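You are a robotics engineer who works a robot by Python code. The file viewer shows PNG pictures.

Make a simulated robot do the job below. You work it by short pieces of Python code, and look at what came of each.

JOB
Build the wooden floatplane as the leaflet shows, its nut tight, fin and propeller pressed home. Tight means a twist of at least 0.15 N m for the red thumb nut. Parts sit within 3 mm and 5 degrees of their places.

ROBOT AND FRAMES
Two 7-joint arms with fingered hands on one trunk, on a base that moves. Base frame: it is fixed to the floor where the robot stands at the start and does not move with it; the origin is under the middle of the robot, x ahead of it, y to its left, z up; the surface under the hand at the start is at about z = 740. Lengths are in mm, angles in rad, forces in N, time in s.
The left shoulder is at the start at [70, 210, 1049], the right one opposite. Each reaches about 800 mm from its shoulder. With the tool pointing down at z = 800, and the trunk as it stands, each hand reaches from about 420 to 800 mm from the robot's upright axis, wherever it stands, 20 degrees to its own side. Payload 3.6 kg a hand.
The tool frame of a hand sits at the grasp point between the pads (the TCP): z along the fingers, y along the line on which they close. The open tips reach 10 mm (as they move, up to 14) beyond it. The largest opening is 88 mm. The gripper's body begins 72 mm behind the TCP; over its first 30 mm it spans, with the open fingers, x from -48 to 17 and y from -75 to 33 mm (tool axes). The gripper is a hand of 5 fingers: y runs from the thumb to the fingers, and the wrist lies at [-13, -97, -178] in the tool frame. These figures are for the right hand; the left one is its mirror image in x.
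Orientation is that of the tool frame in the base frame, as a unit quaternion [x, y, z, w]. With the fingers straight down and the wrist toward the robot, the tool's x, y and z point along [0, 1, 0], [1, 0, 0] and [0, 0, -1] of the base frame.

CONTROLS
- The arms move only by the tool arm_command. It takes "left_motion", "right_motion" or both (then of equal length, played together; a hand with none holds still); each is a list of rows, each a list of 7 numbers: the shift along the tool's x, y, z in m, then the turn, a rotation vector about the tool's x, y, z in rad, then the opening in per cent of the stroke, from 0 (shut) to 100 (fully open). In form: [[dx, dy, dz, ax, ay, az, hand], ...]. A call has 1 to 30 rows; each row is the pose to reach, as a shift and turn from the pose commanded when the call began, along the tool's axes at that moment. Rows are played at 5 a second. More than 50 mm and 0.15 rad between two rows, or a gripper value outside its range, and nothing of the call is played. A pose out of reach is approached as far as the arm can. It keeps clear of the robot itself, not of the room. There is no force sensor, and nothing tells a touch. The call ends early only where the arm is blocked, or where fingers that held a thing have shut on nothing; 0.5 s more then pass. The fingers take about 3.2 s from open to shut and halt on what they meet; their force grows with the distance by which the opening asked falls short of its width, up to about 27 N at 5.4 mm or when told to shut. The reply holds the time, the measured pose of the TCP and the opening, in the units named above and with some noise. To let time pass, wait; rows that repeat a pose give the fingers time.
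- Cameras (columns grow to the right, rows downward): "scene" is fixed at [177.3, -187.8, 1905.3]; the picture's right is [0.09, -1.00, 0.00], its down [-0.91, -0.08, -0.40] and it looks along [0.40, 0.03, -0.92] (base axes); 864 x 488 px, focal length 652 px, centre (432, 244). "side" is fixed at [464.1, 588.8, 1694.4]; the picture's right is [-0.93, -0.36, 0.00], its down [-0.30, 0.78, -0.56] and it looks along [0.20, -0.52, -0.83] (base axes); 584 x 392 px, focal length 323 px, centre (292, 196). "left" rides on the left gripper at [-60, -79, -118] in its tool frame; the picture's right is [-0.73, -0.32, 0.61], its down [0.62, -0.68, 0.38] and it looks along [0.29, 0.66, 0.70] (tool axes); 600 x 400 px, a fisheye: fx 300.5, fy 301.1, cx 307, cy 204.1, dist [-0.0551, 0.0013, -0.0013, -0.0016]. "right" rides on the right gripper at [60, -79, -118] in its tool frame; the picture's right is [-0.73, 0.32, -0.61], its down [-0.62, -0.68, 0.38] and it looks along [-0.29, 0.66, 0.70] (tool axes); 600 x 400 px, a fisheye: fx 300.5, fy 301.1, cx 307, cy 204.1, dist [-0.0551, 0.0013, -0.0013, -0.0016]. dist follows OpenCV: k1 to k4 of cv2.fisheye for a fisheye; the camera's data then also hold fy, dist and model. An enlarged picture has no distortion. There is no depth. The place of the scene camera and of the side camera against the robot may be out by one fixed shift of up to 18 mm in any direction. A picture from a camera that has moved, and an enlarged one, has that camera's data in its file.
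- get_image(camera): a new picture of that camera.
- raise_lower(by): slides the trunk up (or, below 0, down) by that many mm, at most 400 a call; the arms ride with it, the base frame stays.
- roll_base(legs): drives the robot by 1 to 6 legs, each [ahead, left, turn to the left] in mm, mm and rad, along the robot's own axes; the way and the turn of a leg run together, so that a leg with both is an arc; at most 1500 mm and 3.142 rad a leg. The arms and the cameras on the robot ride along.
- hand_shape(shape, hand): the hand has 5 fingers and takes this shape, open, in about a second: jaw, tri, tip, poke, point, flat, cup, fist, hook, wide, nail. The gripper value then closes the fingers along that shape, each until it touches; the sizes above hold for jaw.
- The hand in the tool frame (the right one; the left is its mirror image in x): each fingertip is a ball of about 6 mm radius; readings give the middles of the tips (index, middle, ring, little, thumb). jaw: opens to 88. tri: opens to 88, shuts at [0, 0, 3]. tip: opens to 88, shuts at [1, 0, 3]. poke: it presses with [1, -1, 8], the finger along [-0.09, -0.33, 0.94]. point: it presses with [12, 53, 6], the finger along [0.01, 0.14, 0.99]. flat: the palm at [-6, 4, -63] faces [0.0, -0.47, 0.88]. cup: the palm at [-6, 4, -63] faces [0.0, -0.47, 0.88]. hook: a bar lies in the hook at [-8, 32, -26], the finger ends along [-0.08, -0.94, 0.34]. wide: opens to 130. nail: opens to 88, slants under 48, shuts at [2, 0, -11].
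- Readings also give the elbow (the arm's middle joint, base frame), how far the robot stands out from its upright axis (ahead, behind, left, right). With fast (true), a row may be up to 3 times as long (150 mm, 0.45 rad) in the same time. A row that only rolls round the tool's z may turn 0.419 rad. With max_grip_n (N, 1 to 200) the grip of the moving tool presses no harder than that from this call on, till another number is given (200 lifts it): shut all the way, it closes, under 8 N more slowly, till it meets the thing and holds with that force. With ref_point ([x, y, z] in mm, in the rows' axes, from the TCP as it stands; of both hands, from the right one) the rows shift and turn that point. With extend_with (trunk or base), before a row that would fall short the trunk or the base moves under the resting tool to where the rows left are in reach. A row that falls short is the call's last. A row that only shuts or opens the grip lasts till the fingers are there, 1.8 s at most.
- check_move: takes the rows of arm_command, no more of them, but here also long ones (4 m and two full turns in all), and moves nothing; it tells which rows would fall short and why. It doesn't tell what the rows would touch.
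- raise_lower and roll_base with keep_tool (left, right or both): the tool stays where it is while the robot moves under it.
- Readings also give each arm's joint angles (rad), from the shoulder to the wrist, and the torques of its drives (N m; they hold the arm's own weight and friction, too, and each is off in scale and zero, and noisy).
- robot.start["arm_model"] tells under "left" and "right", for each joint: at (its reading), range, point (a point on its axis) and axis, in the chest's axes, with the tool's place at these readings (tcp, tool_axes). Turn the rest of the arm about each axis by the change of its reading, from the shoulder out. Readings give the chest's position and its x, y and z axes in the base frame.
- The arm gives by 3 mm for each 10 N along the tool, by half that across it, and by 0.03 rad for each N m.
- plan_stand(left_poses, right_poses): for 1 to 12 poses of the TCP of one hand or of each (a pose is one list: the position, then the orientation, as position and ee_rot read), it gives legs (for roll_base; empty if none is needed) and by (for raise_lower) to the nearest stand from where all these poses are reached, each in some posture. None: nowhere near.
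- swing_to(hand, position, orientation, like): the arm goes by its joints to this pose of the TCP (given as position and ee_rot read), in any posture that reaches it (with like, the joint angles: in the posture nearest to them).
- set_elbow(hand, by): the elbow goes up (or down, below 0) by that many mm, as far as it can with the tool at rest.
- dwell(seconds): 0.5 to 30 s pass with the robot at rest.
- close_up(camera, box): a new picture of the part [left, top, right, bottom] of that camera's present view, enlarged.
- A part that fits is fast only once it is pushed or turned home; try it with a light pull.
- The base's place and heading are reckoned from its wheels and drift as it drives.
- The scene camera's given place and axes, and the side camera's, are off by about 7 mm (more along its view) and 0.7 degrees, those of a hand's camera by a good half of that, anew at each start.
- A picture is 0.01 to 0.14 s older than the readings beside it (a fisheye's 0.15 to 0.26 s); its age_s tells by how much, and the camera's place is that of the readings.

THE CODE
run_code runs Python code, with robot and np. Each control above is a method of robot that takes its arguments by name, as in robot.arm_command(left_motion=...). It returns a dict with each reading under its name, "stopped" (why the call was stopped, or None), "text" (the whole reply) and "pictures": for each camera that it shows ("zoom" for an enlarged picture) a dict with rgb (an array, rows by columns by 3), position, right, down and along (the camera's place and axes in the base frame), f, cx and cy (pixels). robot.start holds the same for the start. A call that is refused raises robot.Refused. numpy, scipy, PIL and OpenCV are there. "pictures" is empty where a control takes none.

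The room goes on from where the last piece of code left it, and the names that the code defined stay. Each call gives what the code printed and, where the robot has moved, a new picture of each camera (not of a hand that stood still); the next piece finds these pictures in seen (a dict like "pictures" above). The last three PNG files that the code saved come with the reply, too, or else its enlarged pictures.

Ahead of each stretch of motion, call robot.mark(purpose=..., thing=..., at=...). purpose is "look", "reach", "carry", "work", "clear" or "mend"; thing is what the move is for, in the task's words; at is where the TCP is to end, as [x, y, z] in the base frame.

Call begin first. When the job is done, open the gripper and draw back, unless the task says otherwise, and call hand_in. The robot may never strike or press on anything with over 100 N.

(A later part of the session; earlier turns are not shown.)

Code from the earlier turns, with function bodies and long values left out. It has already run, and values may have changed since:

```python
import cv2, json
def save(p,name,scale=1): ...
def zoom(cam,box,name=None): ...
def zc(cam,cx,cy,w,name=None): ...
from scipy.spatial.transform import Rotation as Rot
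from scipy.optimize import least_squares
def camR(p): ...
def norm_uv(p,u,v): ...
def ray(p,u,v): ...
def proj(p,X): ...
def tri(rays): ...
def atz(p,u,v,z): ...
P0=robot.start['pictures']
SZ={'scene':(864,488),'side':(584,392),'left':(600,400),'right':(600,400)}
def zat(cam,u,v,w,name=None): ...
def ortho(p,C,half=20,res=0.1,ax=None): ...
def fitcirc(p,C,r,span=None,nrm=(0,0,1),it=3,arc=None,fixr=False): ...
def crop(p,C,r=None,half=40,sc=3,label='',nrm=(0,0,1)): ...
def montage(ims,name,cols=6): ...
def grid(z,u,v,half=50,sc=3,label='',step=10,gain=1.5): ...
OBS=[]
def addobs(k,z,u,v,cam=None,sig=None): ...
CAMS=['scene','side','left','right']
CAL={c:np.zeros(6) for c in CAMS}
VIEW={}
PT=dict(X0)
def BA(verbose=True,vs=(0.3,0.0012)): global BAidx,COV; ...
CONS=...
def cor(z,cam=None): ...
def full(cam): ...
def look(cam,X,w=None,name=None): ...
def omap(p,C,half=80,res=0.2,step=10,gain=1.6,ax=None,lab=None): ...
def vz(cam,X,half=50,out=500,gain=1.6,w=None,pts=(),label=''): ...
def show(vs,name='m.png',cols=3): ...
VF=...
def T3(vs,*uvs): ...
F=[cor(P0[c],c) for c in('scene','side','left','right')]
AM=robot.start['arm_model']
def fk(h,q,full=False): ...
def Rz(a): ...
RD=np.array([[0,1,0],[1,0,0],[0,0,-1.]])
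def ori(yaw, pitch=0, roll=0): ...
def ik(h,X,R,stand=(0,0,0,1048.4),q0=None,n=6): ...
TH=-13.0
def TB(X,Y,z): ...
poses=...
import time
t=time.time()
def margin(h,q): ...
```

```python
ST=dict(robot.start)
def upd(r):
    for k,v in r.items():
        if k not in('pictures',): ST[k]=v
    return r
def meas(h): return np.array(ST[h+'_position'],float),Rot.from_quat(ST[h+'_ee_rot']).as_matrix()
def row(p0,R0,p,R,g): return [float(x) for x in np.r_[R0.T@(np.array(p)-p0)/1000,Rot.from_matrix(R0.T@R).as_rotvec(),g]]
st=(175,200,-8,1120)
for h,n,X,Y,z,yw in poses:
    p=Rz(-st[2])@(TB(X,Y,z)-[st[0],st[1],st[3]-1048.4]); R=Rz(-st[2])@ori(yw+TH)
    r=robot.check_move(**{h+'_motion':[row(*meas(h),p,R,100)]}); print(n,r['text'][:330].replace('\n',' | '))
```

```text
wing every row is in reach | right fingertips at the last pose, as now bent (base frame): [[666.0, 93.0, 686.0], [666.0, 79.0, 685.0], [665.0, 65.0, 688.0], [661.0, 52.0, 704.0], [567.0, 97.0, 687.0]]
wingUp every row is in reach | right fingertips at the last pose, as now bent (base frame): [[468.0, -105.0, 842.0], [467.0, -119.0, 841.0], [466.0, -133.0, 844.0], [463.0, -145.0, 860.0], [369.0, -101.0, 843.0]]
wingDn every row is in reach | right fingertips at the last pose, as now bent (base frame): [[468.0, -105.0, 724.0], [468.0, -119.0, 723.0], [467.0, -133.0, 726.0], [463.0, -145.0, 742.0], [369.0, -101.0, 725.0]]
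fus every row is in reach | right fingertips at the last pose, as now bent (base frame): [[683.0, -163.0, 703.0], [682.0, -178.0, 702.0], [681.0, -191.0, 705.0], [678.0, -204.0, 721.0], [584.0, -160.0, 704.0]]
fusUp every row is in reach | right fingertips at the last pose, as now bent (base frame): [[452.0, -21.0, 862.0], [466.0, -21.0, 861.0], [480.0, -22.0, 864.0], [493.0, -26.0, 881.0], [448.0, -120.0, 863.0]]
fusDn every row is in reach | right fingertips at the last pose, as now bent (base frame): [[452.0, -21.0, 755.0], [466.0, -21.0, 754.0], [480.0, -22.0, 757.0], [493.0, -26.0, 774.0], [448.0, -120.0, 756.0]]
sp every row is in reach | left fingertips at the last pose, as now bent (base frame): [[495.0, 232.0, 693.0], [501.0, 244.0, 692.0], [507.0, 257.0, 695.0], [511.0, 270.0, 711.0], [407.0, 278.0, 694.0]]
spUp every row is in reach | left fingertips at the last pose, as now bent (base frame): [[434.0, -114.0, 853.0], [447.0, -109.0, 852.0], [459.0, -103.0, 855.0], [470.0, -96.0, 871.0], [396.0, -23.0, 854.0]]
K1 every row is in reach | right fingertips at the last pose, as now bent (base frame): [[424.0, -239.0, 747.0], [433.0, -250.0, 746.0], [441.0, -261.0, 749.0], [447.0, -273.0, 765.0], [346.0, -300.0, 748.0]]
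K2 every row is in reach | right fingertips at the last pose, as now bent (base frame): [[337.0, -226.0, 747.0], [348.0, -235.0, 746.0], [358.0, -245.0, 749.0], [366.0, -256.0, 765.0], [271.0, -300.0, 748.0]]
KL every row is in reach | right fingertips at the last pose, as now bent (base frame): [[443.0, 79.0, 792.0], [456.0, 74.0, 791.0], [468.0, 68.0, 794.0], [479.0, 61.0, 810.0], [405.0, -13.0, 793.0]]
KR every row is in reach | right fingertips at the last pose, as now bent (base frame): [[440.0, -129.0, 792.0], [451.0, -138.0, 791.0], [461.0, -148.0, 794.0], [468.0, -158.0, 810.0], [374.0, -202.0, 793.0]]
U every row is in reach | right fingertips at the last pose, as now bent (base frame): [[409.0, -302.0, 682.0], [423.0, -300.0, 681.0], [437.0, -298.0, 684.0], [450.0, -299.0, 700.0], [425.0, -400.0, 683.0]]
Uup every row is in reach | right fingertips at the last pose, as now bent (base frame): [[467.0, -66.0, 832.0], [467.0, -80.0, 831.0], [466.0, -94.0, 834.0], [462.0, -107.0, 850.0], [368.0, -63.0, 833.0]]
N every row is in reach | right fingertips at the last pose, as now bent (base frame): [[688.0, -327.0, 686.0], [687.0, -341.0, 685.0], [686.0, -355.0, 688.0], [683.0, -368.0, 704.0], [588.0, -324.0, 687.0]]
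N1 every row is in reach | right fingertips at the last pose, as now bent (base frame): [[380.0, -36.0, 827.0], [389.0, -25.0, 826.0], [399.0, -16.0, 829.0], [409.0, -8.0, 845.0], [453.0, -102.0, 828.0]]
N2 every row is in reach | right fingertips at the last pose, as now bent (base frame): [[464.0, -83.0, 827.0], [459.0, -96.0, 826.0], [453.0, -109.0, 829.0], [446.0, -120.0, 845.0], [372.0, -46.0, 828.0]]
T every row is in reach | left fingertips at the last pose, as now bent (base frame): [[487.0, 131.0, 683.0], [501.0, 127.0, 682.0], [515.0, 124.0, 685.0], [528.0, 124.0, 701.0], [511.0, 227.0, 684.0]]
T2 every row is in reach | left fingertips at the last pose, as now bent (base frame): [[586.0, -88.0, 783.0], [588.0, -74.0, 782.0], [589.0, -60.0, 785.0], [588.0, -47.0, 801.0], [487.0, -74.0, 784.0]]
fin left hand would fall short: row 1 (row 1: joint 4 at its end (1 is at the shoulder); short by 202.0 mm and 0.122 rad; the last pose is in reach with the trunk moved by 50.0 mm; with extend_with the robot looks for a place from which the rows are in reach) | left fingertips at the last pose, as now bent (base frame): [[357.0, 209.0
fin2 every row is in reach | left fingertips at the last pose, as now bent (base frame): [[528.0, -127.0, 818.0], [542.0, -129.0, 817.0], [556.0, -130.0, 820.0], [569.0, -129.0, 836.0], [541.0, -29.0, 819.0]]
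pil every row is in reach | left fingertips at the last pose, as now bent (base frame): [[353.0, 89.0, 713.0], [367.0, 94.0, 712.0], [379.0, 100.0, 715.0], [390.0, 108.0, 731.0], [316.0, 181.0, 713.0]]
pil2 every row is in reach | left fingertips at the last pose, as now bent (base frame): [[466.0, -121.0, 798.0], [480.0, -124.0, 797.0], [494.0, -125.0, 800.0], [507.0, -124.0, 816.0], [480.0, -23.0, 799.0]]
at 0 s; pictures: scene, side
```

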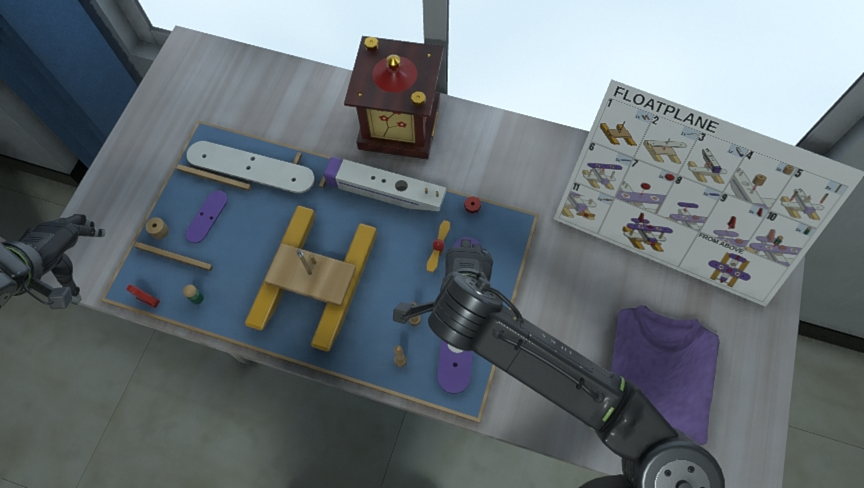

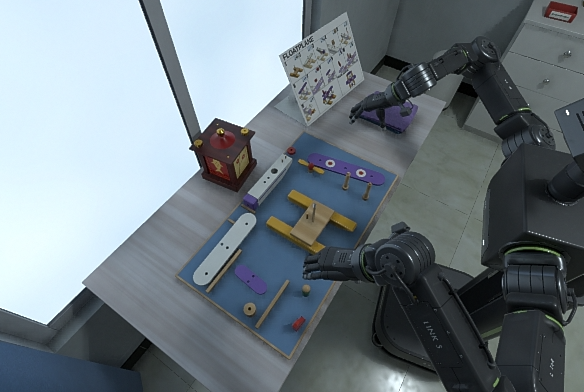

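```python
robot.mark(purpose='reach',thing='lower wing',at=[798,204,760])
r=upd(robot.raise_lower(by=85)); print(r['stopped'])
r=upd(robot.roll_base(legs=[[158,211,-0.144]])); print(r['text'])
```

```text
None
clock: 3.7
left_position: [677.9, 449.7, 1151.1]
left_ee_rot: [0.755, 0.656, 0.0, -0.001]
left_width: 87.6
left_shape: jaw
left_fingertips: [[-5.5, 49.3, 2.6], [8.7, 50.4, 2.5], [23.1, 49.7, -0.4], [37.0, 47.4, -15.6], [-0.2, -50.3, 0.6]]
left_joint angles: [2.496, 1.279, -1.974, 1.984, 1.59, -1.415, 0.688]
left_joint torques: [7.69, -6.43, 5.01, -1.27, -0.48, 0.37, 0.05]
left_elbow: [386.5, 665.4, 1217.7]
right_position: [641.8, -66.4, 1084.0]
right_ee_rot: [0.755, 0.656, 0.001, -0.001]
right_width: 87.5
right_shape: jaw
right_fingertips: [[5.0, 49.3, 2.5], [-8.7, 50.1, 2.6], [-23.7, 50.2, 0.0], [-36.9, 49.1, -16.0], [-0.4, -50.2, 0.8]]
right_joint angles: [1.99, 0.983, -1.632, 2.068, 1.339, -1.414, 1.108]
right_joint torques: [9.88, -3.16, 5.46, -1.19, -0.5, 0.24, 0.05]
right_elbow: [356.4, -283.2, 1213.1]
trunk travel left (down, up): [-670.0, 270.0]
robot x, y, heading: [169.8, 199.1, -0.138]
stands out: [564.0, 267.0, 565.0, 516.0]
chest position: [173.4, 195.1, 1134.8]
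chest axes: [[0.9902, -0.1393, -0.0007], [0.1393, 0.9902, 0.0016], [0.0005, -0.0016, 1.0]]
at 4 s; pictures: scene, right, left, side
```

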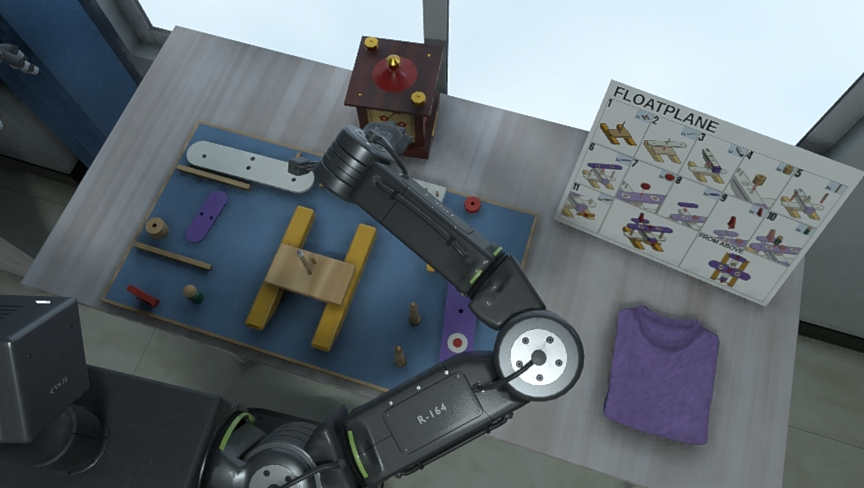

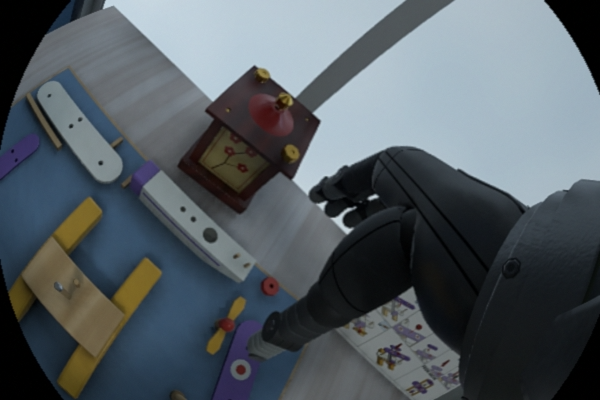

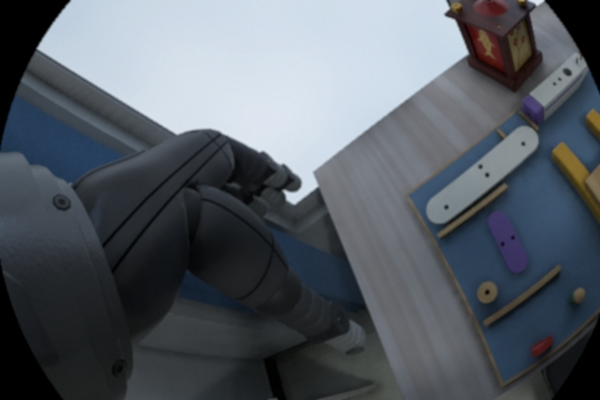

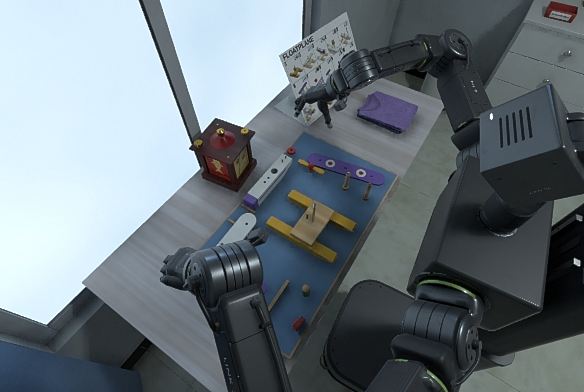

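```python
for h in('left','right'):
    p=seen[h]; print(h,p['position'],P0[h]['position'],Rot.from_matrix(camR(p)@camR(P0[h]).T).as_rotvec()*1000)
    x,R=meas(h); print(' mount',R.T@(p['position']-x), (R.T@camR(p)).T.round(4).tolist())
print(np.linalg.norm(seen['left']['position']-seen['right']['position']),np.linalg.norm(P0['left']['position']-P0['right']['position']))
for o in OBS: o['ep']=0 if o['cam'] in('left','right') else -1
EPOCH=1; EP={0:np.zeros(6)}
RAD=dict(Wl=4.6,Wc=4.85,Wd=4.85,Wr=4.6,T1=3.75,T2=3.75,S=4.7,Fb=4.75,Fd=4.75,Fc=12.7,N=4.15,U1=4.5,U2=4.7,U3=4.5,R1=18,R2=18)
def observe(cam,keys,span=2.5,name='m.png',add=True,off=(0,0,0),tol=0.25):
    p=full(cam); ims=[]; W,H=SZ[cam]; ok=[]
    for k in keys:
        X=PT[k]+off; u,v=proj(p,X)
        if not(8<u<W-8 and 8<v<H-8): continue
        d=np.linalg.norm(X-p['position']); w={'scene':144,'side':97}.get(cam) or max(70,4.5*RAD[k]/d*300)
        z=cor(zat(cam,u,v,w)); C,rr,e=fitcirc(z,X,RAD[k],span=span,it=4)
        good=abs(rr-RAD[k])<tol+0.02*RAD[k] and e<0.15
        hh=2*RAD[k]*z['f']/np.dot(X-z['position'],z['along'])
        ims.append(crop(z,C,rr,half=hh,sc=70/hh,label=f'{k} {rr:.2f} {"ok" if good else "BAD"}'))
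        print(cam,k,C-PT[k],round(rr,2),round(e,2),good)
        if good and add: addobs(k,z,*proj(z,C)); OBS[-1]['ep']=EPOCH if cam in('left','right') else -1
    if name and ims: montage(ims,name,8)
    return ims
i1=observe('left',['Wl','Wc','Wd','Wr','T1','T2','S','Fb','Fc'],add=False,span=3.5,name=None)
i2=observe('right',['Wl','Wc','Wd','Wr','Fb','Fd','Fc','N','R1'],add=False,span=3.5,name=None)
montage(i1+i2,'m.png',9)
```

```text
left [ 590.9  403.3 1266.9] [ 388.3  265.7 1181.9] [  -1.34   -2.23 -139.02]
 mount [ -57.94  -79.84 -115.76] [[-0.7268, -0.3203, 0.6075], [0.6226, -0.6807, 0.386], [0.29, 0.6588, 0.6942]]
right [ 569.8    2.9 1201.1] [ 421.7 -132.9 1115. ] [   1.29   -0.35 -139.73]
 mount [  58.9   -80.99 -116.92] [[-0.7256, 0.3231, -0.6075], [-0.6242, -0.6806, 0.3835], [-0.2896, 0.6575, 0.6956]]
406.31885262685023 405.552869549705
left Wl [-2.44 -3.28  0.  ] 4.83 0.12 True
left Wc [-2.54 -3.46  0.  ] 5.0 0.07 True
left Wd [-2.46 -3.56  0.  ] 5.01 0.08 True
left Wr [-2.61 -3.74  0.  ] 4.73 0.05 True
left T1 [-1.45  2.57  0.  ] 2.7 0.24 False
left T2 [-0.81 -0.2   0.  ] 0.25 0.05 False
left S [ 2.05 -0.22  0.  ] 4.7 0.3 False
left Fb [0.81 0.68 0.  ] 1.68 0.11 False
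left Fc [-2.63 -4.58  0.  ] 12.48 0.08 True
right Wl [-1.35 -0.73  0.  ] 4.54 0.12 True
right Wc [-1.59 -1.54  0.  ] 4.91 0.08 True
right Wd [-1.54 -1.52  0.  ] 4.9 0.08 True
right Wr [-1.92 -2.13  0.  ] 4.7 0.06 True
right Fb [-2.07 -2.97  0.  ] 4.79 0.01 True
right Fd [-2.09 -2.95  0.  ] 4.79 0.02 True
right Fc [-2.17 -3.01  0.  ] 12.79 0.03 True
right N [-2.31 -3.08  0.  ] 4.2 0.08 True
right R1 [-2.65 -3.2   0.  ] 18.07 0.02 True
at 4 s; pictures: m.png
```

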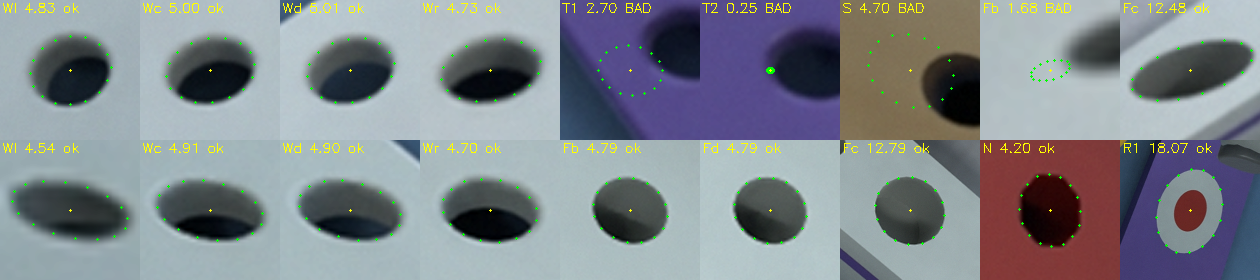

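```python
import inspect
def BA(verbose=True,vs=(0.7,0.0015)):
    global COV
    names=sorted({o['k'] for o in OBS}); views=sorted({o['vid'] for o in OBS if len(o['vid'])>1})
    ni={k:i for i,k in enumerate(names)}; vi={k:i for i,k in enumerate(views)}
    for k in names:
        if k not in PT: PT[k]=tri([(o['pos'],o['R']@o['d']) for o in OBS if o['k']==k])[0]
    eps=sorted({o['ep'] for o in OBS}-{-1,EPOCH}); ne=len(eps); nv=len(views)
    x0=np.concatenate([CAL[c] for c in CAMS]+[VIEW.get(v,np.zeros(6)) for v in views]+[EP.get(e,np.zeros(3))[:3] for e in eps]+[PT[k] for k in names])
    ci=np.array([CAMS.index(o['cam']) for o in OBS]); oi=np.array([ni[o['k']] for o in OBS]); wi=np.array([vi.get(o['vid'],nv) for o in OBS])
    ei=np.array([eps.index(o['ep']) if o['ep'] in eps else ne for o in OBS])
    pos=np.array([o['pos'] for o in OBS]);R=np.array([o['R'] for o in OBS]);d=np.array([o['d'] for o in OBS]);sg=np.array([o['sig'] for o in OBS])
    pri=np.array([[12,12,15,10,10,10]]*2+[[2.5,2.5,3.5,5,5,5]]*2,float); a=24+6*nv; b=a+3*ne
    def parts(x): return x[:24].reshape(4,6),x[24:a].reshape(nv,6),x[a:b].reshape(ne,3),x[b:].reshape(-1,3)
    def err(x):
        C,V,E,X=parts(x); T=C[ci]+np.vstack([V,np.zeros(6)])[wi]; e=np.vstack([E,np.zeros(3)])[ei]; Y=X[oi].copy()
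        Y[:,0]+=e[:,0]-e[:,2]/1000*(X[oi,1]-100); Y[:,1]+=e[:,1]+e[:,2]/1000*(X[oi,0]-100)
        c=np.einsum('nji,nj->ni',R,Y-pos)-T[:,:3]
        c=Rot.from_rotvec(T[:,3:]/1000).inv().apply(c); L=np.linalg.norm(c,axis=1)[:,None]
        return c/L-d,L
    def f(x):
        C,V,E,X=parts(x); e,L=err(x); P={k:X[i] for k,i in ni.items()}
        return np.concatenate([(e/np.hypot(sg[:,None],0.06/L)).ravel(),(C/pri).ravel(),E.ravel()/4,(V/np.array([vs[0]]*3+[vs[1]*1000]*3)).ravel(),(X.ravel()-x0[b:])/300]+[np.atleast_1d(c(P)) for c in CONS])
    s=least_squares(f,x0,loss='soft_l1',f_scale=2.5)
    C,V,E,X=parts(s.x); COV=np.linalg.inv(s.jac.T@s.jac); Cs,Vs,Es,Xs=parts(np.sqrt(np.diag(COV)))
    for i,c in enumerate(CAMS): CAL[c]=C[i]
    for v,i in vi.items(): VIEW[v]=V[i]
    for i,e in enumerate(eps): EP[e]=E[i]
    for k,i in ni.items(): PT[k]=X[i]
    e,L=err(s.x); e=np.linalg.norm(e*L,axis=1)
    print('cost',round(s.cost,1),'obs',len(OBS),'epochs',E)
    if verbose:
        for i,c in enumerate(CAMS): print(c,C[i],'+-',Cs[i])
        if verbose is True:
            for v,i in vi.items(): print(v[0],np.array(v[1:]),V[i])
        for k,i in ni.items():
            if verbose is True or k in verbose: print(k,X[i],'+-',Xs[i],' '.join(f"{o['cam'][:2]}{e[j]:.2f}" for j,o in enumerate(OBS) if o['k']==k))
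observe('left',['Wl','Wc','Wd','Wr','T1','T2','S','Fc'],off=(-2.5,-3.7,0),name=None)
observe('right',['Wl','Wc','Wd','Wr','Fb','Fd','Fc','N','R1'],off=(-2,-2,0),name=None)
BA(['Wc','B'])
CMD={h:meas(h) for h in('left','right')}; GR={'left':100.,'right':100.}; LOG=[]
from scipy.spatial.transform import Slerp
from scipy.ndimage import gaussian_filter1d
def plan(h,wps,v=40,w=0.12,blend=12,ease=True,n=None):
    # wps: (p,R,g); None keeps the last. Gives a rounded path with an eased speed.
    P=[CMD[h][0]];Rs=[CMD[h][1]];G=[GR[h]]
    for q in wps:
        q=list(q)+[None]*3
        P.append(P[-1] if q[0] is None else np.array(q[0],float));Rs.append(Rs[-1] if q[1] is None else q[1]);G.append(G[-1] if q[2] is None else q[2])
    P=np.array(P); rr=Rot.from_matrix(np.array(Rs))
    dt=[max(np.linalg.norm(P[i+1]-P[i])/v,(rr[i].inv()*rr[i+1]).magnitude()/w,abs(G[i+1]-G[i])/8,1e-3) for i in range(len(P)-1)]
    T=np.r_[0,np.cumsum(dt)]; N=600; t=np.linspace(0,T[-1],N); t[-1]=T[-1]
    Pp=np.array([np.interp(t,T,P[:,i]) for i in range(3)]).T; Q=Slerp(T,rr)(t).as_quat()
    for i in range(1,N):
        if Q[i]@Q[i-1]<0: Q[i]*=-1
    A=np.c_[Pp,Q]
    if blend and len(P)>2:
        sg=min(blend/v/T[-1]*N,N/6); B=np.vstack([2*A[0]-A[:0:-1],A,2*A[-1]-A[-2::-1]]); A=gaussian_filter1d(B,sg,axis=0)[N-1:2*N-1]
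    n=n or int(np.ceil(T[-1]+(1.6 if ease else 0))); sp=np.ones(n)
    if ease and n>=4: sp[[0,-1]]=0.4; sp[[1,-2]]=0.8
    elif ease and n==3: sp[[0,-1]]=0.6
    s=np.cumsum(sp)/sp.sum()*T[-1]; out=[]
    for x in s:
        a=np.array([np.interp(x,t,A[:,i]) for i in range(7)]); out.append((a[:3],Rot.from_quat(a[3:]).as_matrix(),float(np.interp(x,T,G))))
    out[-1]=(P[-1],Rs[-1],G[-1]); return out
def report(h):
    x,R=meas(h); p,Rc=CMD[h]; e=Rot.from_matrix(R@Rc.T).as_rotvec()*1000
    LOG.append((h,p.copy(),Rc.copy(),x,R)); print(h,'t',ST['clock'],'cmd',p,'meas-cmd',x-p,'mrad',e,'w',ST[h+'_width'],'q',ST[h+'_joint angles'],'chest z',ST['chest position'][2])
def play(paths,check=True,quiet=False,**kw):
    n=max(len(p) for p in paths.values()); paths={h:list(p)+[p[-1]]*(n-len(p)) for h,p in paths.items()}
    for i in range(0,n,30):
        a={h+'_motion':[row(*CMD[h],*q) for q in p[i:i+30]] for h,p in paths.items()}
        if check:
            t=robot.check_move(**a)['text']
            if 'every row is in reach' not in t: print('NOT PLAYED:',t); raise RuntimeError('reach')
        r=upd(robot.arm_command(**a,**kw))
        for h,p in paths.items(): q=p[i:i+30][-1]; CMD[h]=(np.array(q[0]),q[1]); GR[h]=q[2]
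        if r['stopped'] or 'short' in r['text']:
            print('STOPPED',r['text']); raise RuntimeError('stopped')
    if not quiet:
        for h in paths: report(h)
    return r
def go(h,wps,v=40,w=0.12,blend=12,ease=True,n=None,**kw): return play({h:plan(h,wps,v,w,blend,ease,n)},**kw)
def grip(h,g,rows=1,**kw): return play({h:[(CMD[h][0],CMD[h][1],g)]*rows},check=False,**kw)
def unit(v): v=np.array(v,float); return v/np.linalg.norm(v)
UP=np.array([0,0,1.])
def wingframe():
    x=unit(PT['Wl']-PT['Wr']); y=unit(np.cross(x,UP)); return np.array([x,y,np.cross(x,y)]).T
Rw=wingframe(); Gw=PT['Wc']+Rw@[-35,4,0]; print(Gw,Rw)
robot.mark(purpose='reach',thing='lower wing',at=list(Gw))
r=go('right',[(Gw+[-5,-10,85],Rw,86),(Gw+[0,0,35],)])
print(r['right_fingertips'],r['right_elbow'])
```

```text
left Wl [-2.59 -3.22  0.  ] 4.84 0.1 True
left Wc [-2.77 -3.38  0.  ] 4.98 0.05 True
left Wd [-2.63 -3.5   0.  ] 5.01 0.08 True
left Wr [-2.72 -3.68  0.  ] 4.73 0.05 True
left T1 [-2.9  -3.32  0.  ] 3.84 0.05 True
left T2 [-3.03 -3.32  0.  ] 3.85 0.05 True
left S [-3.3  -3.12  0.  ] 4.62 0.0 True
left Fc [-2.68 -4.44  0.  ] 12.46 0.08 True
right Wl [-1.36 -0.75  0.  ] 4.57 0.08 True
right Wc [-1.6  -1.54  0.  ] 4.89 0.08 True
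right Wd [-1.51 -1.41  0.  ] 4.91 0.08 True
right Wr [-1.91 -2.09  0.  ] 4.7 0.05 True
right Fb [-2.01 -2.83  0.  ] 4.78 0.02 True
right Fd [-2.08 -2.95  0.  ] 4.78 0.0 True
right Fc [-2.12 -2.92  0.  ] 12.78 0.03 True
right N [-2.3  -3.08  0.  ] 4.19 0.08 True
right R1 [-2.63 -3.16  0.  ] 18.06 0.02 True
cost 13.5 obs 85 epochs [[ 3.29  3.2  -0.22]]
scene [ 9.48  4.9  -4.01 -5.74 -9.05  6.58] +- [3.92 3.1  5.69 2.6  3.15 3.13]
side [  6.3  -13.51  -0.6    2.65   4.27   5.22] +- [3.12 3.24 4.33 3.18 2.83 2.95]
left [ 1.47  2.63  2.67 -1.2  -3.16  4.5 ] +- [2.11 2.22 2.59 3.02 2.76 3.07]
right [ 1.72 -2.01 -1.82  2.58  5.29 -1.12] +- [2.13 2.11 2.64 2.89 3.1  2.99]
B [577.28  72.28 896.29] +- [2.45 2.4  3.16] sc0.21 si0.14 ri0.11 le0.05
Wc [804.75 240.56 761.66] +- [2.95 2.47 4.09] sc0.06 si0.08 le0.00 ri0.05 le0.06 ri0.05
[800.82 205.59 763.21] [[ 0.22  0.97 -0.01]
 [ 0.97 -0.22 -0.04]
 [-0.04  0.   -1.  ]]
right t 7.4 cmd [800.82 205.59 798.21] meas-cmd [ 0.48  0.91 -0.21] mrad [ 0.27 -0.73  3.47] w 74.8 q [1.342, -0.173, -1.798, 0.85, 0.845, -1.117, 1.379] chest z 1135.3
[[5.2, 43.6, 2.8], [-9.0, 43.6, 2.3], [-22.7, 45.3, 0.4], [-35.0, 40.9, -12.7], [0.5, -45.0, 2.0]] [510.7, 17.7, 1063.0]
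at 7 s; pictures: scene, right, side, 192_zoom.png, 193_zoom.png, 194_zoom.png
```

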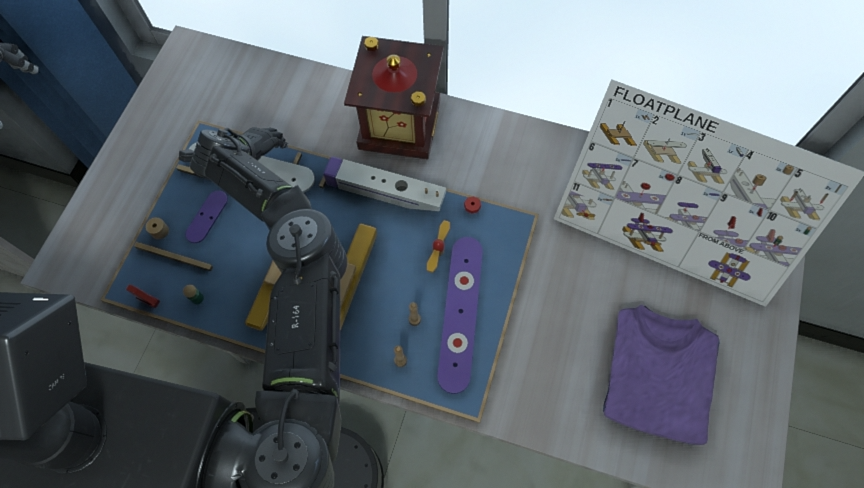

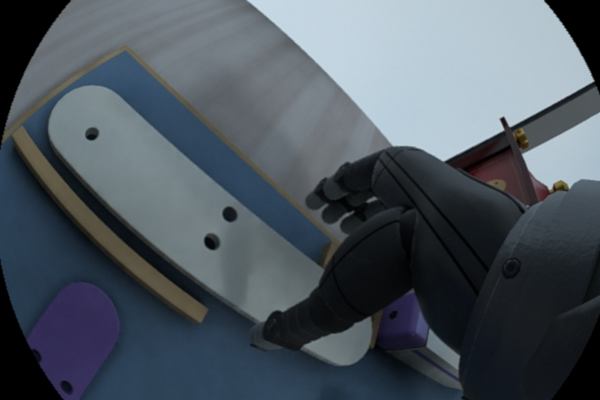

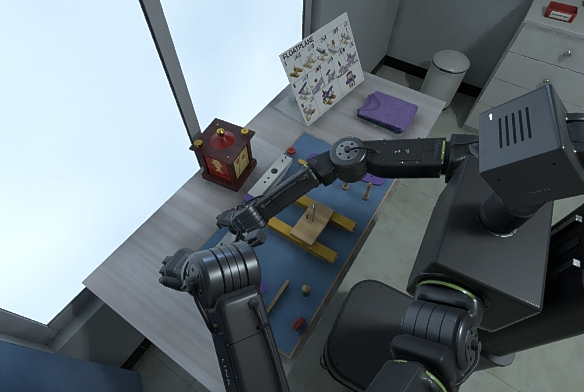

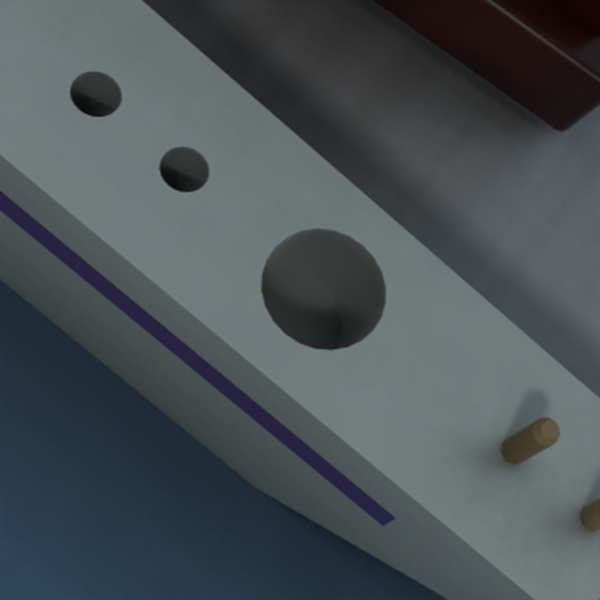

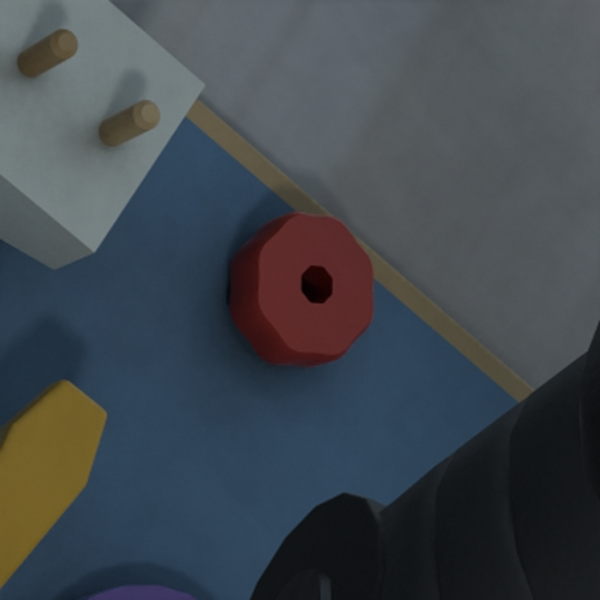

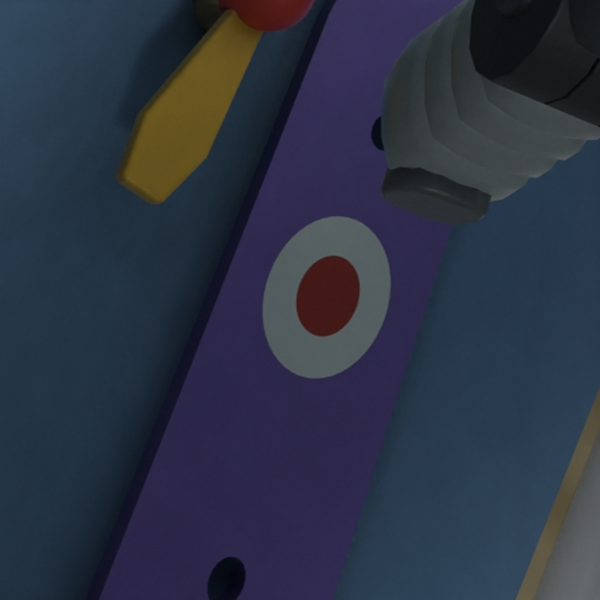

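```python
observe('right',['Wl','Wc','Wd','T1','T2'],name='a.png')
BA(['Wc','B','T1','U2'])
def tips(h):
    x,R=meas(h); return x+np.array(ST[h+'_fingertips'])@R.T
MNT={'right':np.array([60,-79,-118.]),'left':np.array([-60,-79,-118.])}
def circ3(sh,q,C,r,nrm=None,col=(0,255,0),n=40):
    nrm=unit(np.array(C)-q['position']) if nrm is None else unit(nrm); e1=unit(np.cross(nrm,[0.13,1,0.21]));e2=np.cross(nrm,e1); an=np.linspace(0,2*np.pi,n,endpoint=False)
    for a in proj(q,C+r*(np.cos(an)[:,None]*e1+np.sin(an)[:,None]*e2)): cv2.circle(sh,(int(round(a[0]-.5)),int(round(a[1]-.5))),1,col,-1)
tp=tips('right'); vs=[vz('right',tp[0],25,w=100),vz('right',tp[4],25,w=130),vz('scene',tp[1],40),vz('side',tp[1],40),vz('left',tp[0],30,w=70),vz('left',tp[4],30,w=70)]
for v in vs:
    for t in tp: circ3(v['show'],v,t,6)
show(vs)
x,R=meas('right'); print(R.T@(seen['right']['position']-x))
```

```text
right Wl [2.07 1.69 0.  ] 4.56 0.08 True
right Wc [2.26 2.12 0.  ] 4.83 0.06 True
right Wd [2.2  2.08 0.  ] 4.9 0.08 True
right T1 [2.66 1.68 0.  ] 3.66 0.08 True
cost 14.7 obs 89 epochs [[ 3.81  3.71 -0.35]]
scene [11.59  5.8  -7.71 -5.01 -9.22  7.91] +- [3.07 2.87 3.24 2.22 2.03 2.72]
side [  5.41 -14.04  -3.6    2.03   4.07   6.66] +- [2.96 3.01 2.83 2.62 2.51 2.18]
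left [ 0.66  2.91  3.5   0.02 -3.77  5.44] +- [1.93 2.1  2.49 2.27 2.23 2.91]
right [ 2.22 -1.08 -0.75  2.63  5.76  0.61] +- [2.06 1.91 2.36 2.49 2.27 2.34]
B [578.3   71.7  894.41] +- [2.32 2.04 2.26] sc0.21 si0.14 ri0.11 le0.05
T1 [700.66 316.34 750.99] +- [2.3  2.07 2.38] sc0.03 si0.08 le0.03 le0.07 ri0.00
U2 [ 539.92 -210.01  751.32] +- [2.7  2.28 2.5 ] si0.02 ri0.00
Wc [807.29 240.74 759.29] +- [2.31 2.04 2.41] sc0.06 si0.10 le0.03 ri0.05 le0.07 ri0.05 ri0.01
[  59.31  -78.78 -116.58]
at 7 s; pictures: a.png, m.png
```

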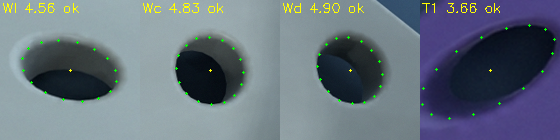

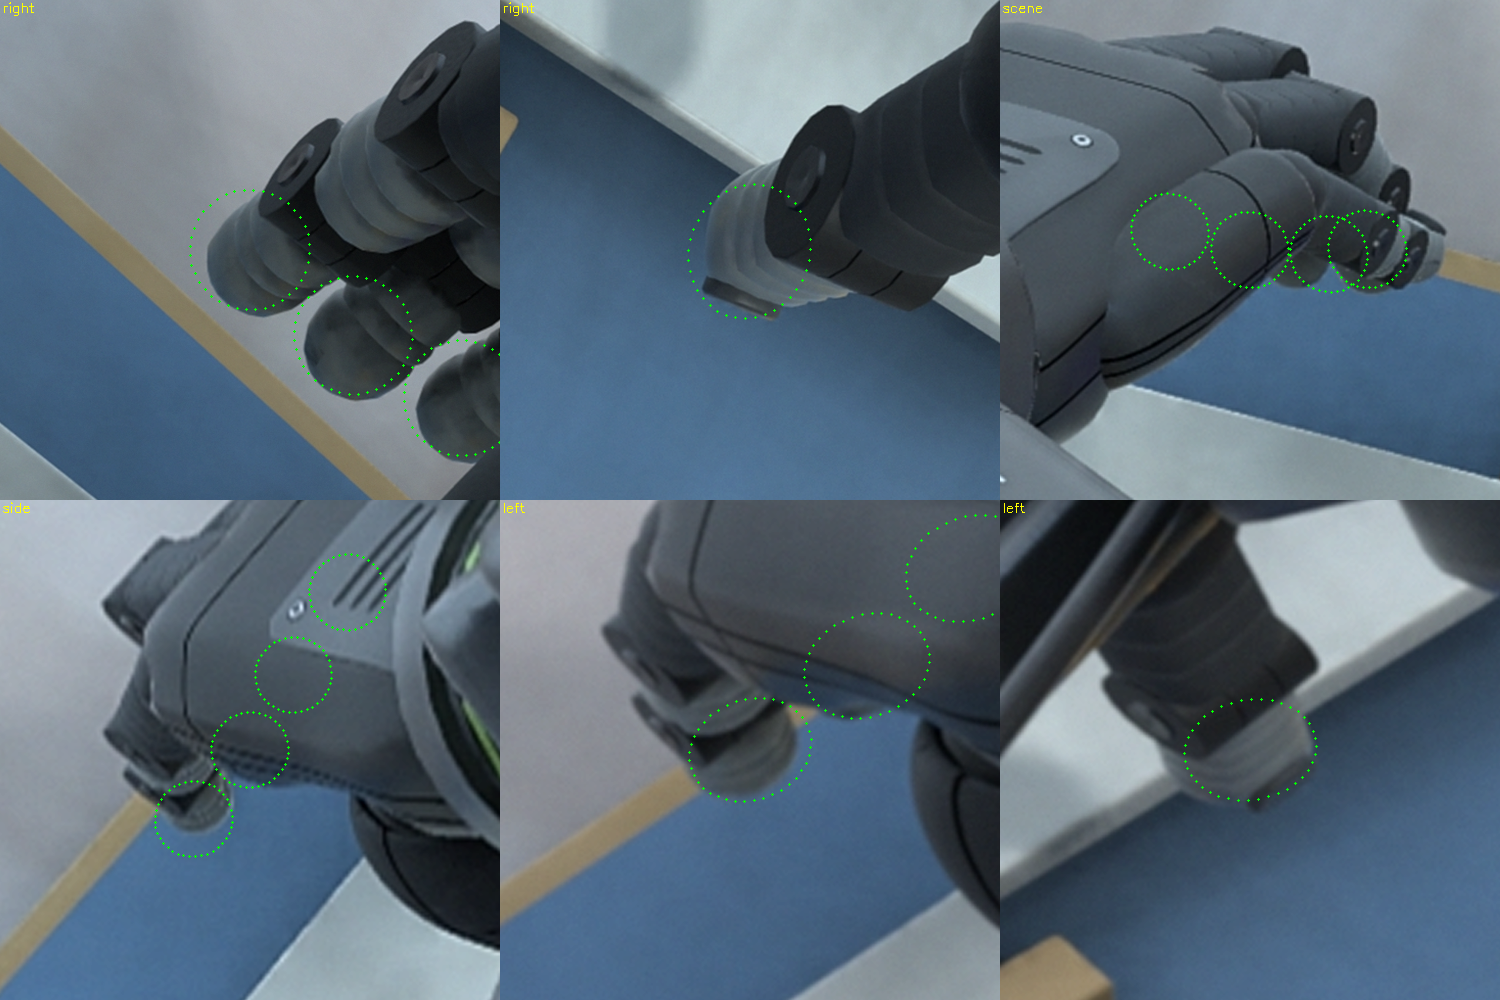

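```python
def addpt(k,vs_,uvs,sig=None):
    for v,uv in zip(vs_,uvs):
        if uv is None: continue
        addobs(k,v,*uv,cam=v['cam'],sig=sig and sig/np.linalg.norm(PT[k]-v['position'])); OBS[-1]['ep']=EPOCH if v['cam'] in('left','right') else -1
RCAM={'right':np.array([[-0.7262,0.3225,-0.607],[-0.6235,-0.681,0.384],[-0.2896,0.6572,0.6957]]).T}
U_,_,V_=np.linalg.svd(RCAM['right']); RCAM['right']=U_@V_; RCAM['left']=np.diag([-1,1,1.])@RCAM['right']@np.diag([-1,1,1.])
def tcpcam(h):
    p=robot.get_image(camera=h)['pictures'][h]; R=camR(p)@RCAM[h].T; return p['position']-R@MNT[h],R
xc,Rc=tcpcam('right'); print(xc,meas('right')[0],CMD['right'][0])
t0=(xc+meas('right')[0])/2+Rc@np.array(ST['right_fingertips'][0]); PT['tip0']=t0.copy()
addpt('tip0',[vs[0],vs[3],vs[4]],[(257,263),(197,300),(243,245)],sig=0.5)
CONS.append(lambda P,t0=t0:(P['tip0']-t0)/1.0)
BA(['Wc','B','T1','U2','tip0','Fb']); print(t0)
Rw=wingframe(); Gw=PT['Wc']+Rw@[-35,4,0]; print(Gw)
z=look('right',PT['Wc'],250)
montage([omap(z,PT['Wc'],70,0.2,10,ax=(-Rw[:,0],-Rw[:,1]))],'m.png')
```

```text
[801.3  205.86 796.48] [801.3 206.5 798. ] [800.82 205.59 798.21]
cost 18.6 obs 92 epochs [[ 3.16  3.07 -0.57]]
scene [ 9.31  6.06 -8.83 -5.18 -9.72  7.71] +- [2.86 2.66 3.02 2.09 1.99 2.66]
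side [  5.83 -12.59  -5.87   1.81   4.06   6.25] +- [2.69 2.74 2.61 2.56 2.41 2.17]
left [-0.67  4.63  1.66 -0.02 -3.62  5.48] +- [1.57 1.61 1.87 2.17 2.1  2.82]
right [ 1.01 -1.56 -3.57  2.89  5.35  0.6 ] +- [1.17 1.13 1.84 2.37 2.18 2.33]
B [576.89  74.29 895.9 ] +- [1.36 1.33 1.54] sc0.21 si0.16 ri0.12 le0.05
Fb [785.51 -17.6  790.33] +- [1.37 1.29 1.6 ] sc0.02 si0.05 ri0.09 ri0.07
T1 [699.04 318.87 752.67] +- [1.28 1.23 1.6 ] sc0.03 si0.09 le0.03 le0.07 ri0.01
U2 [ 538.61 -207.24  752.85] +- [1.72 1.67 1.73] si0.01 ri0.00
Wc [805.65 243.35 760.93] +- [1.25 1.18 1.58] sc0.06 si0.06 le0.02 ri0.05 le0.07 ri0.05 ri0.01
tip0 [845.17 200.96 793.96] +- [0.93 0.94 0.95] ri0.45 si0.76 le0.23
[844.95 201.55 794.19]
[801.69 208.38 762.43]
at 7 s; pictures: m.png
```

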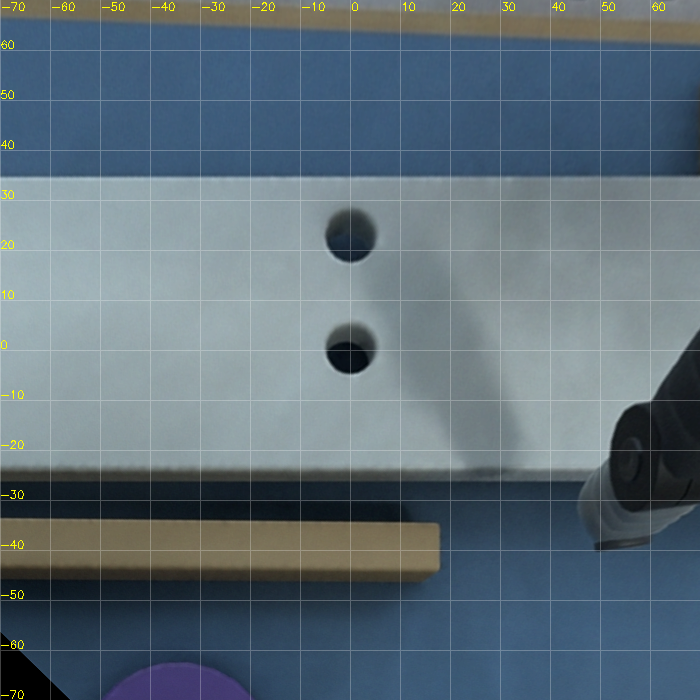

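```python
Gw=PT['Wc']+Rw@[-35,5,1.7]
robot.mark(purpose='reach',thing='lower wing',at=list(Gw))
r=go('right',[(Gw,Rw,80)],v=16)
r=grip('right',0,max_grip_n=15); print(r['right_fingertips'])
```

```text
right t 8.7 cmd [802.65 208.08 760.73] meas-cmd [ 0.35  0.92 -0.13] mrad [-0.8   2.4   4.01] w 69.0 q [1.201, -0.239, -1.663, 0.674, 0.681, -1.068, 1.292] chest z 1134.8
right t 10.3 cmd [802.65 208.08 760.73] meas-cmd [ 0.35  0.82 -0.33] mrad [-0.8   2.4   4.01] w 51.7 q [1.201, -0.239, -1.665, 0.674, 0.681, -1.068, 1.293] chest z 1134.8
[[4.5, 31.1, 3.0], [-10.2, 33.2, 2.5], [-22.3, 33.3, 0.2], [-36.4, 29.2, -10.3], [1.3, -33.3, 3.2]]
at 10 s; pictures: scene, right, side
```

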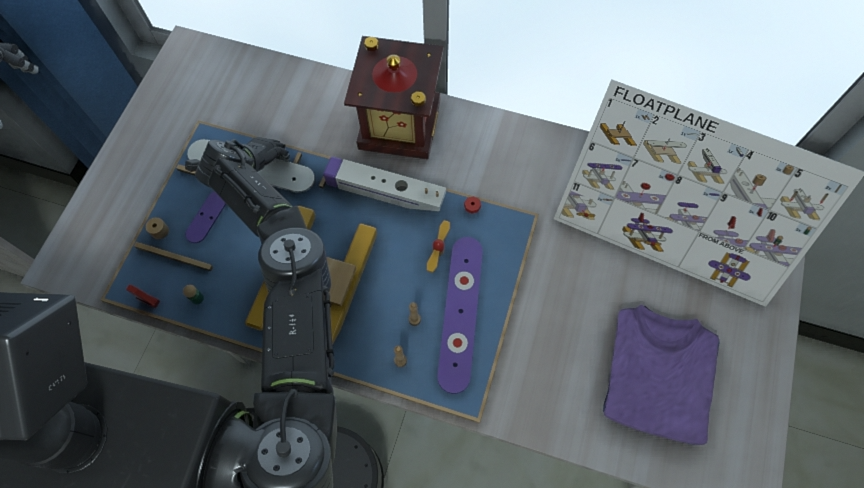

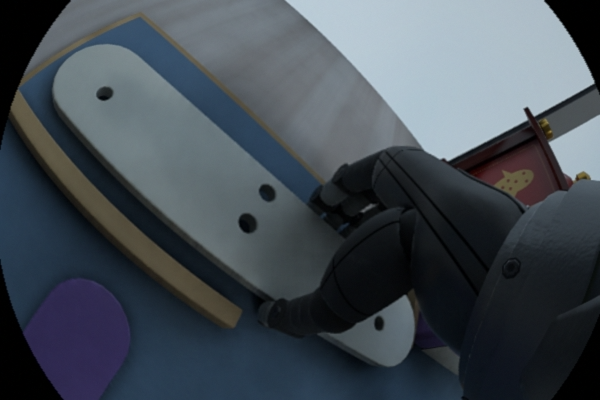

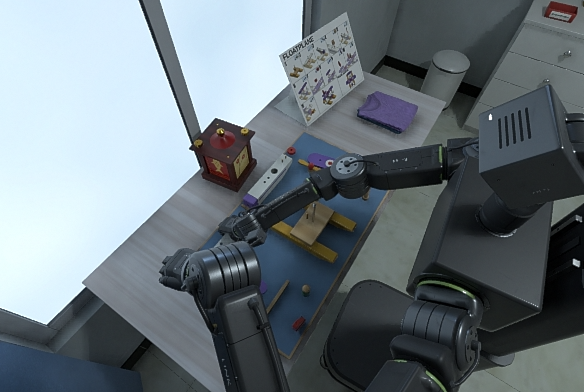

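```python
# part frames: x toward the tail, y to the left, z up
MOD={'W':dict(Wc=([0,0,0],4.85),Wd=([22,0,0],4.85),Wl=([0,100,0],4.6),Wr=([0,-100,0],4.6))}
def measure(model,pose,cams,span=2.5,name='m.png',prior=(5,0.05),verbose=True,tol=0.3):
    p0,R0=pose; ob=[]; ims=[]
    for cam,keys in cams.items():
        p=full(cam); W,H=SZ[cam]
        for k in keys or model:
            m,r0=model[k][:2]; nrm=R0@(model[k][2] if len(model[k])>2 else UP); X=p0+R0@m; u,v=proj(p,X)
            if not(8<u<W-8 and 8<v<H-8): continue
            d=np.linalg.norm(X-p['position']); w={'scene':144,'side':97}.get(cam) or max(70,4.5*r0/d*300)
            z=cor(zat(cam,u,v,w)); C,rr,e=fitcirc(z,X,r0,span=span,it=4,nrm=nrm)
            good=abs(rr-r0)<tol+0.02*r0 and e<0.15; hh=2*r0*z['f']/np.dot(X-z['position'],z['along'])
            ims.append(crop(z,C,rr,half=hh,sc=70/hh,label=f'{cam[:2]} {k} {rr:.2f} {"ok" if good else "BAD"}',nrm=nrm))
            if good: ob.append((cam,k,np.array(m,float),z['position'],unit(C-z['position']),{'scene':0.25,'side':0.3}.get(cam,0.1+d/1000)))
    if name: montage(ims,name,8)
    return solve(ob,pose,prior,verbose)
def solve(ob,pose,prior=(5,0.05),verbose=True):
    global LASTOB; LASTOB=ob; p0,R0=pose
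    def f(x):
        R=Rot.from_rotvec(x[3:]).as_matrix()@R0
        return np.concatenate([np.cross(p0+x[:3]+R@m-o,d)/s for c,k,m,o,d,s in ob]+[x[:3]/prior[0],x[3:]/prior[1]])
    s=least_squares(f,np.zeros(6),x_scale=[1,1,1,.01,.01,.01]); p=p0+s.x[:3]; R=Rot.from_rotvec(s.x[3:]).as_matrix()@R0
    sd=np.sqrt(np.diag(np.linalg.inv(s.jac.T@s.jac)))
    if verbose: print('pose',p,'ypr',Rot.from_matrix(R).as_euler('ZYX',degrees=True),'sd',sd[:3],np.degrees(sd[3:]),' '.join(f'{c[:2]}.{k}:{np.linalg.norm(np.cross(p+R@m-o,d)):.2f}' for c,k,m,o,d,s_ in ob))
    return p,R
def inhand(h,pose,tool=None): p,R=tool or CMD[h]; return R.T@(pose[0]-p),R.T@pose[1]
def held(h,ih,tool=None): p,R=tool or CMD[h]; return p+R@ih[0],R@ih[1]
def toolfor(ih,p,R): Rt=R@ih[1].T; return np.array(p,float)-Rt@ih[0],Rt
pw=measure(MOD['W'],(PT['Wc'],Rw@RD),{'right':None},name=None); IH=inhand('right',pw)
robot.mark(purpose='carry',thing='lower wing',at=[574,39,800])
r=go('right',[(Gw+[-3,-3,30],)],v=14)
pw=measure(MOD['W'],held('right',IH),{'right':None}); print(IH[0]); IH=inhand('right',pw); print(IH[0],r['right_fingertips'])
```

```text
pose [805.94 244.3  761.34] ypr [-13.66  -0.93  -2.56] sd [0.91 0.76 1.6 ] [1.1  1.74 0.88] ri.Wc:0.03 ri.Wd:0.03 ri.Wl:0.00
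right t 11.6 cmd [799.65 205.08 790.73] meas-cmd [ 0.15  2.02 -3.43] mrad [-0.8   2.4   4.01] w 49.7 q [1.248, -0.166, -1.639, 0.838, 0.684, -1.162, 1.319] chest z 1134.8
pose [803.8  241.56 791.03] ypr [-14.13  -0.95  -2.55] sd [1.49 1.04 2.5 ] [1.98 2.81 1.28] ri.Wc:0.00 ri.Wl:0.00
[35.97 -4.93 -2.16]
[36.44 -4.15 -1.87] [[4.5, 31.1, 3.0], [-10.2, 33.2, 2.5], [-22.3, 33.3, 0.2], [-36.4, 29.2, -10.3], [1.3, -33.3, 3.2]]
at 12 s; pictures: scene, right, side, m.png
```

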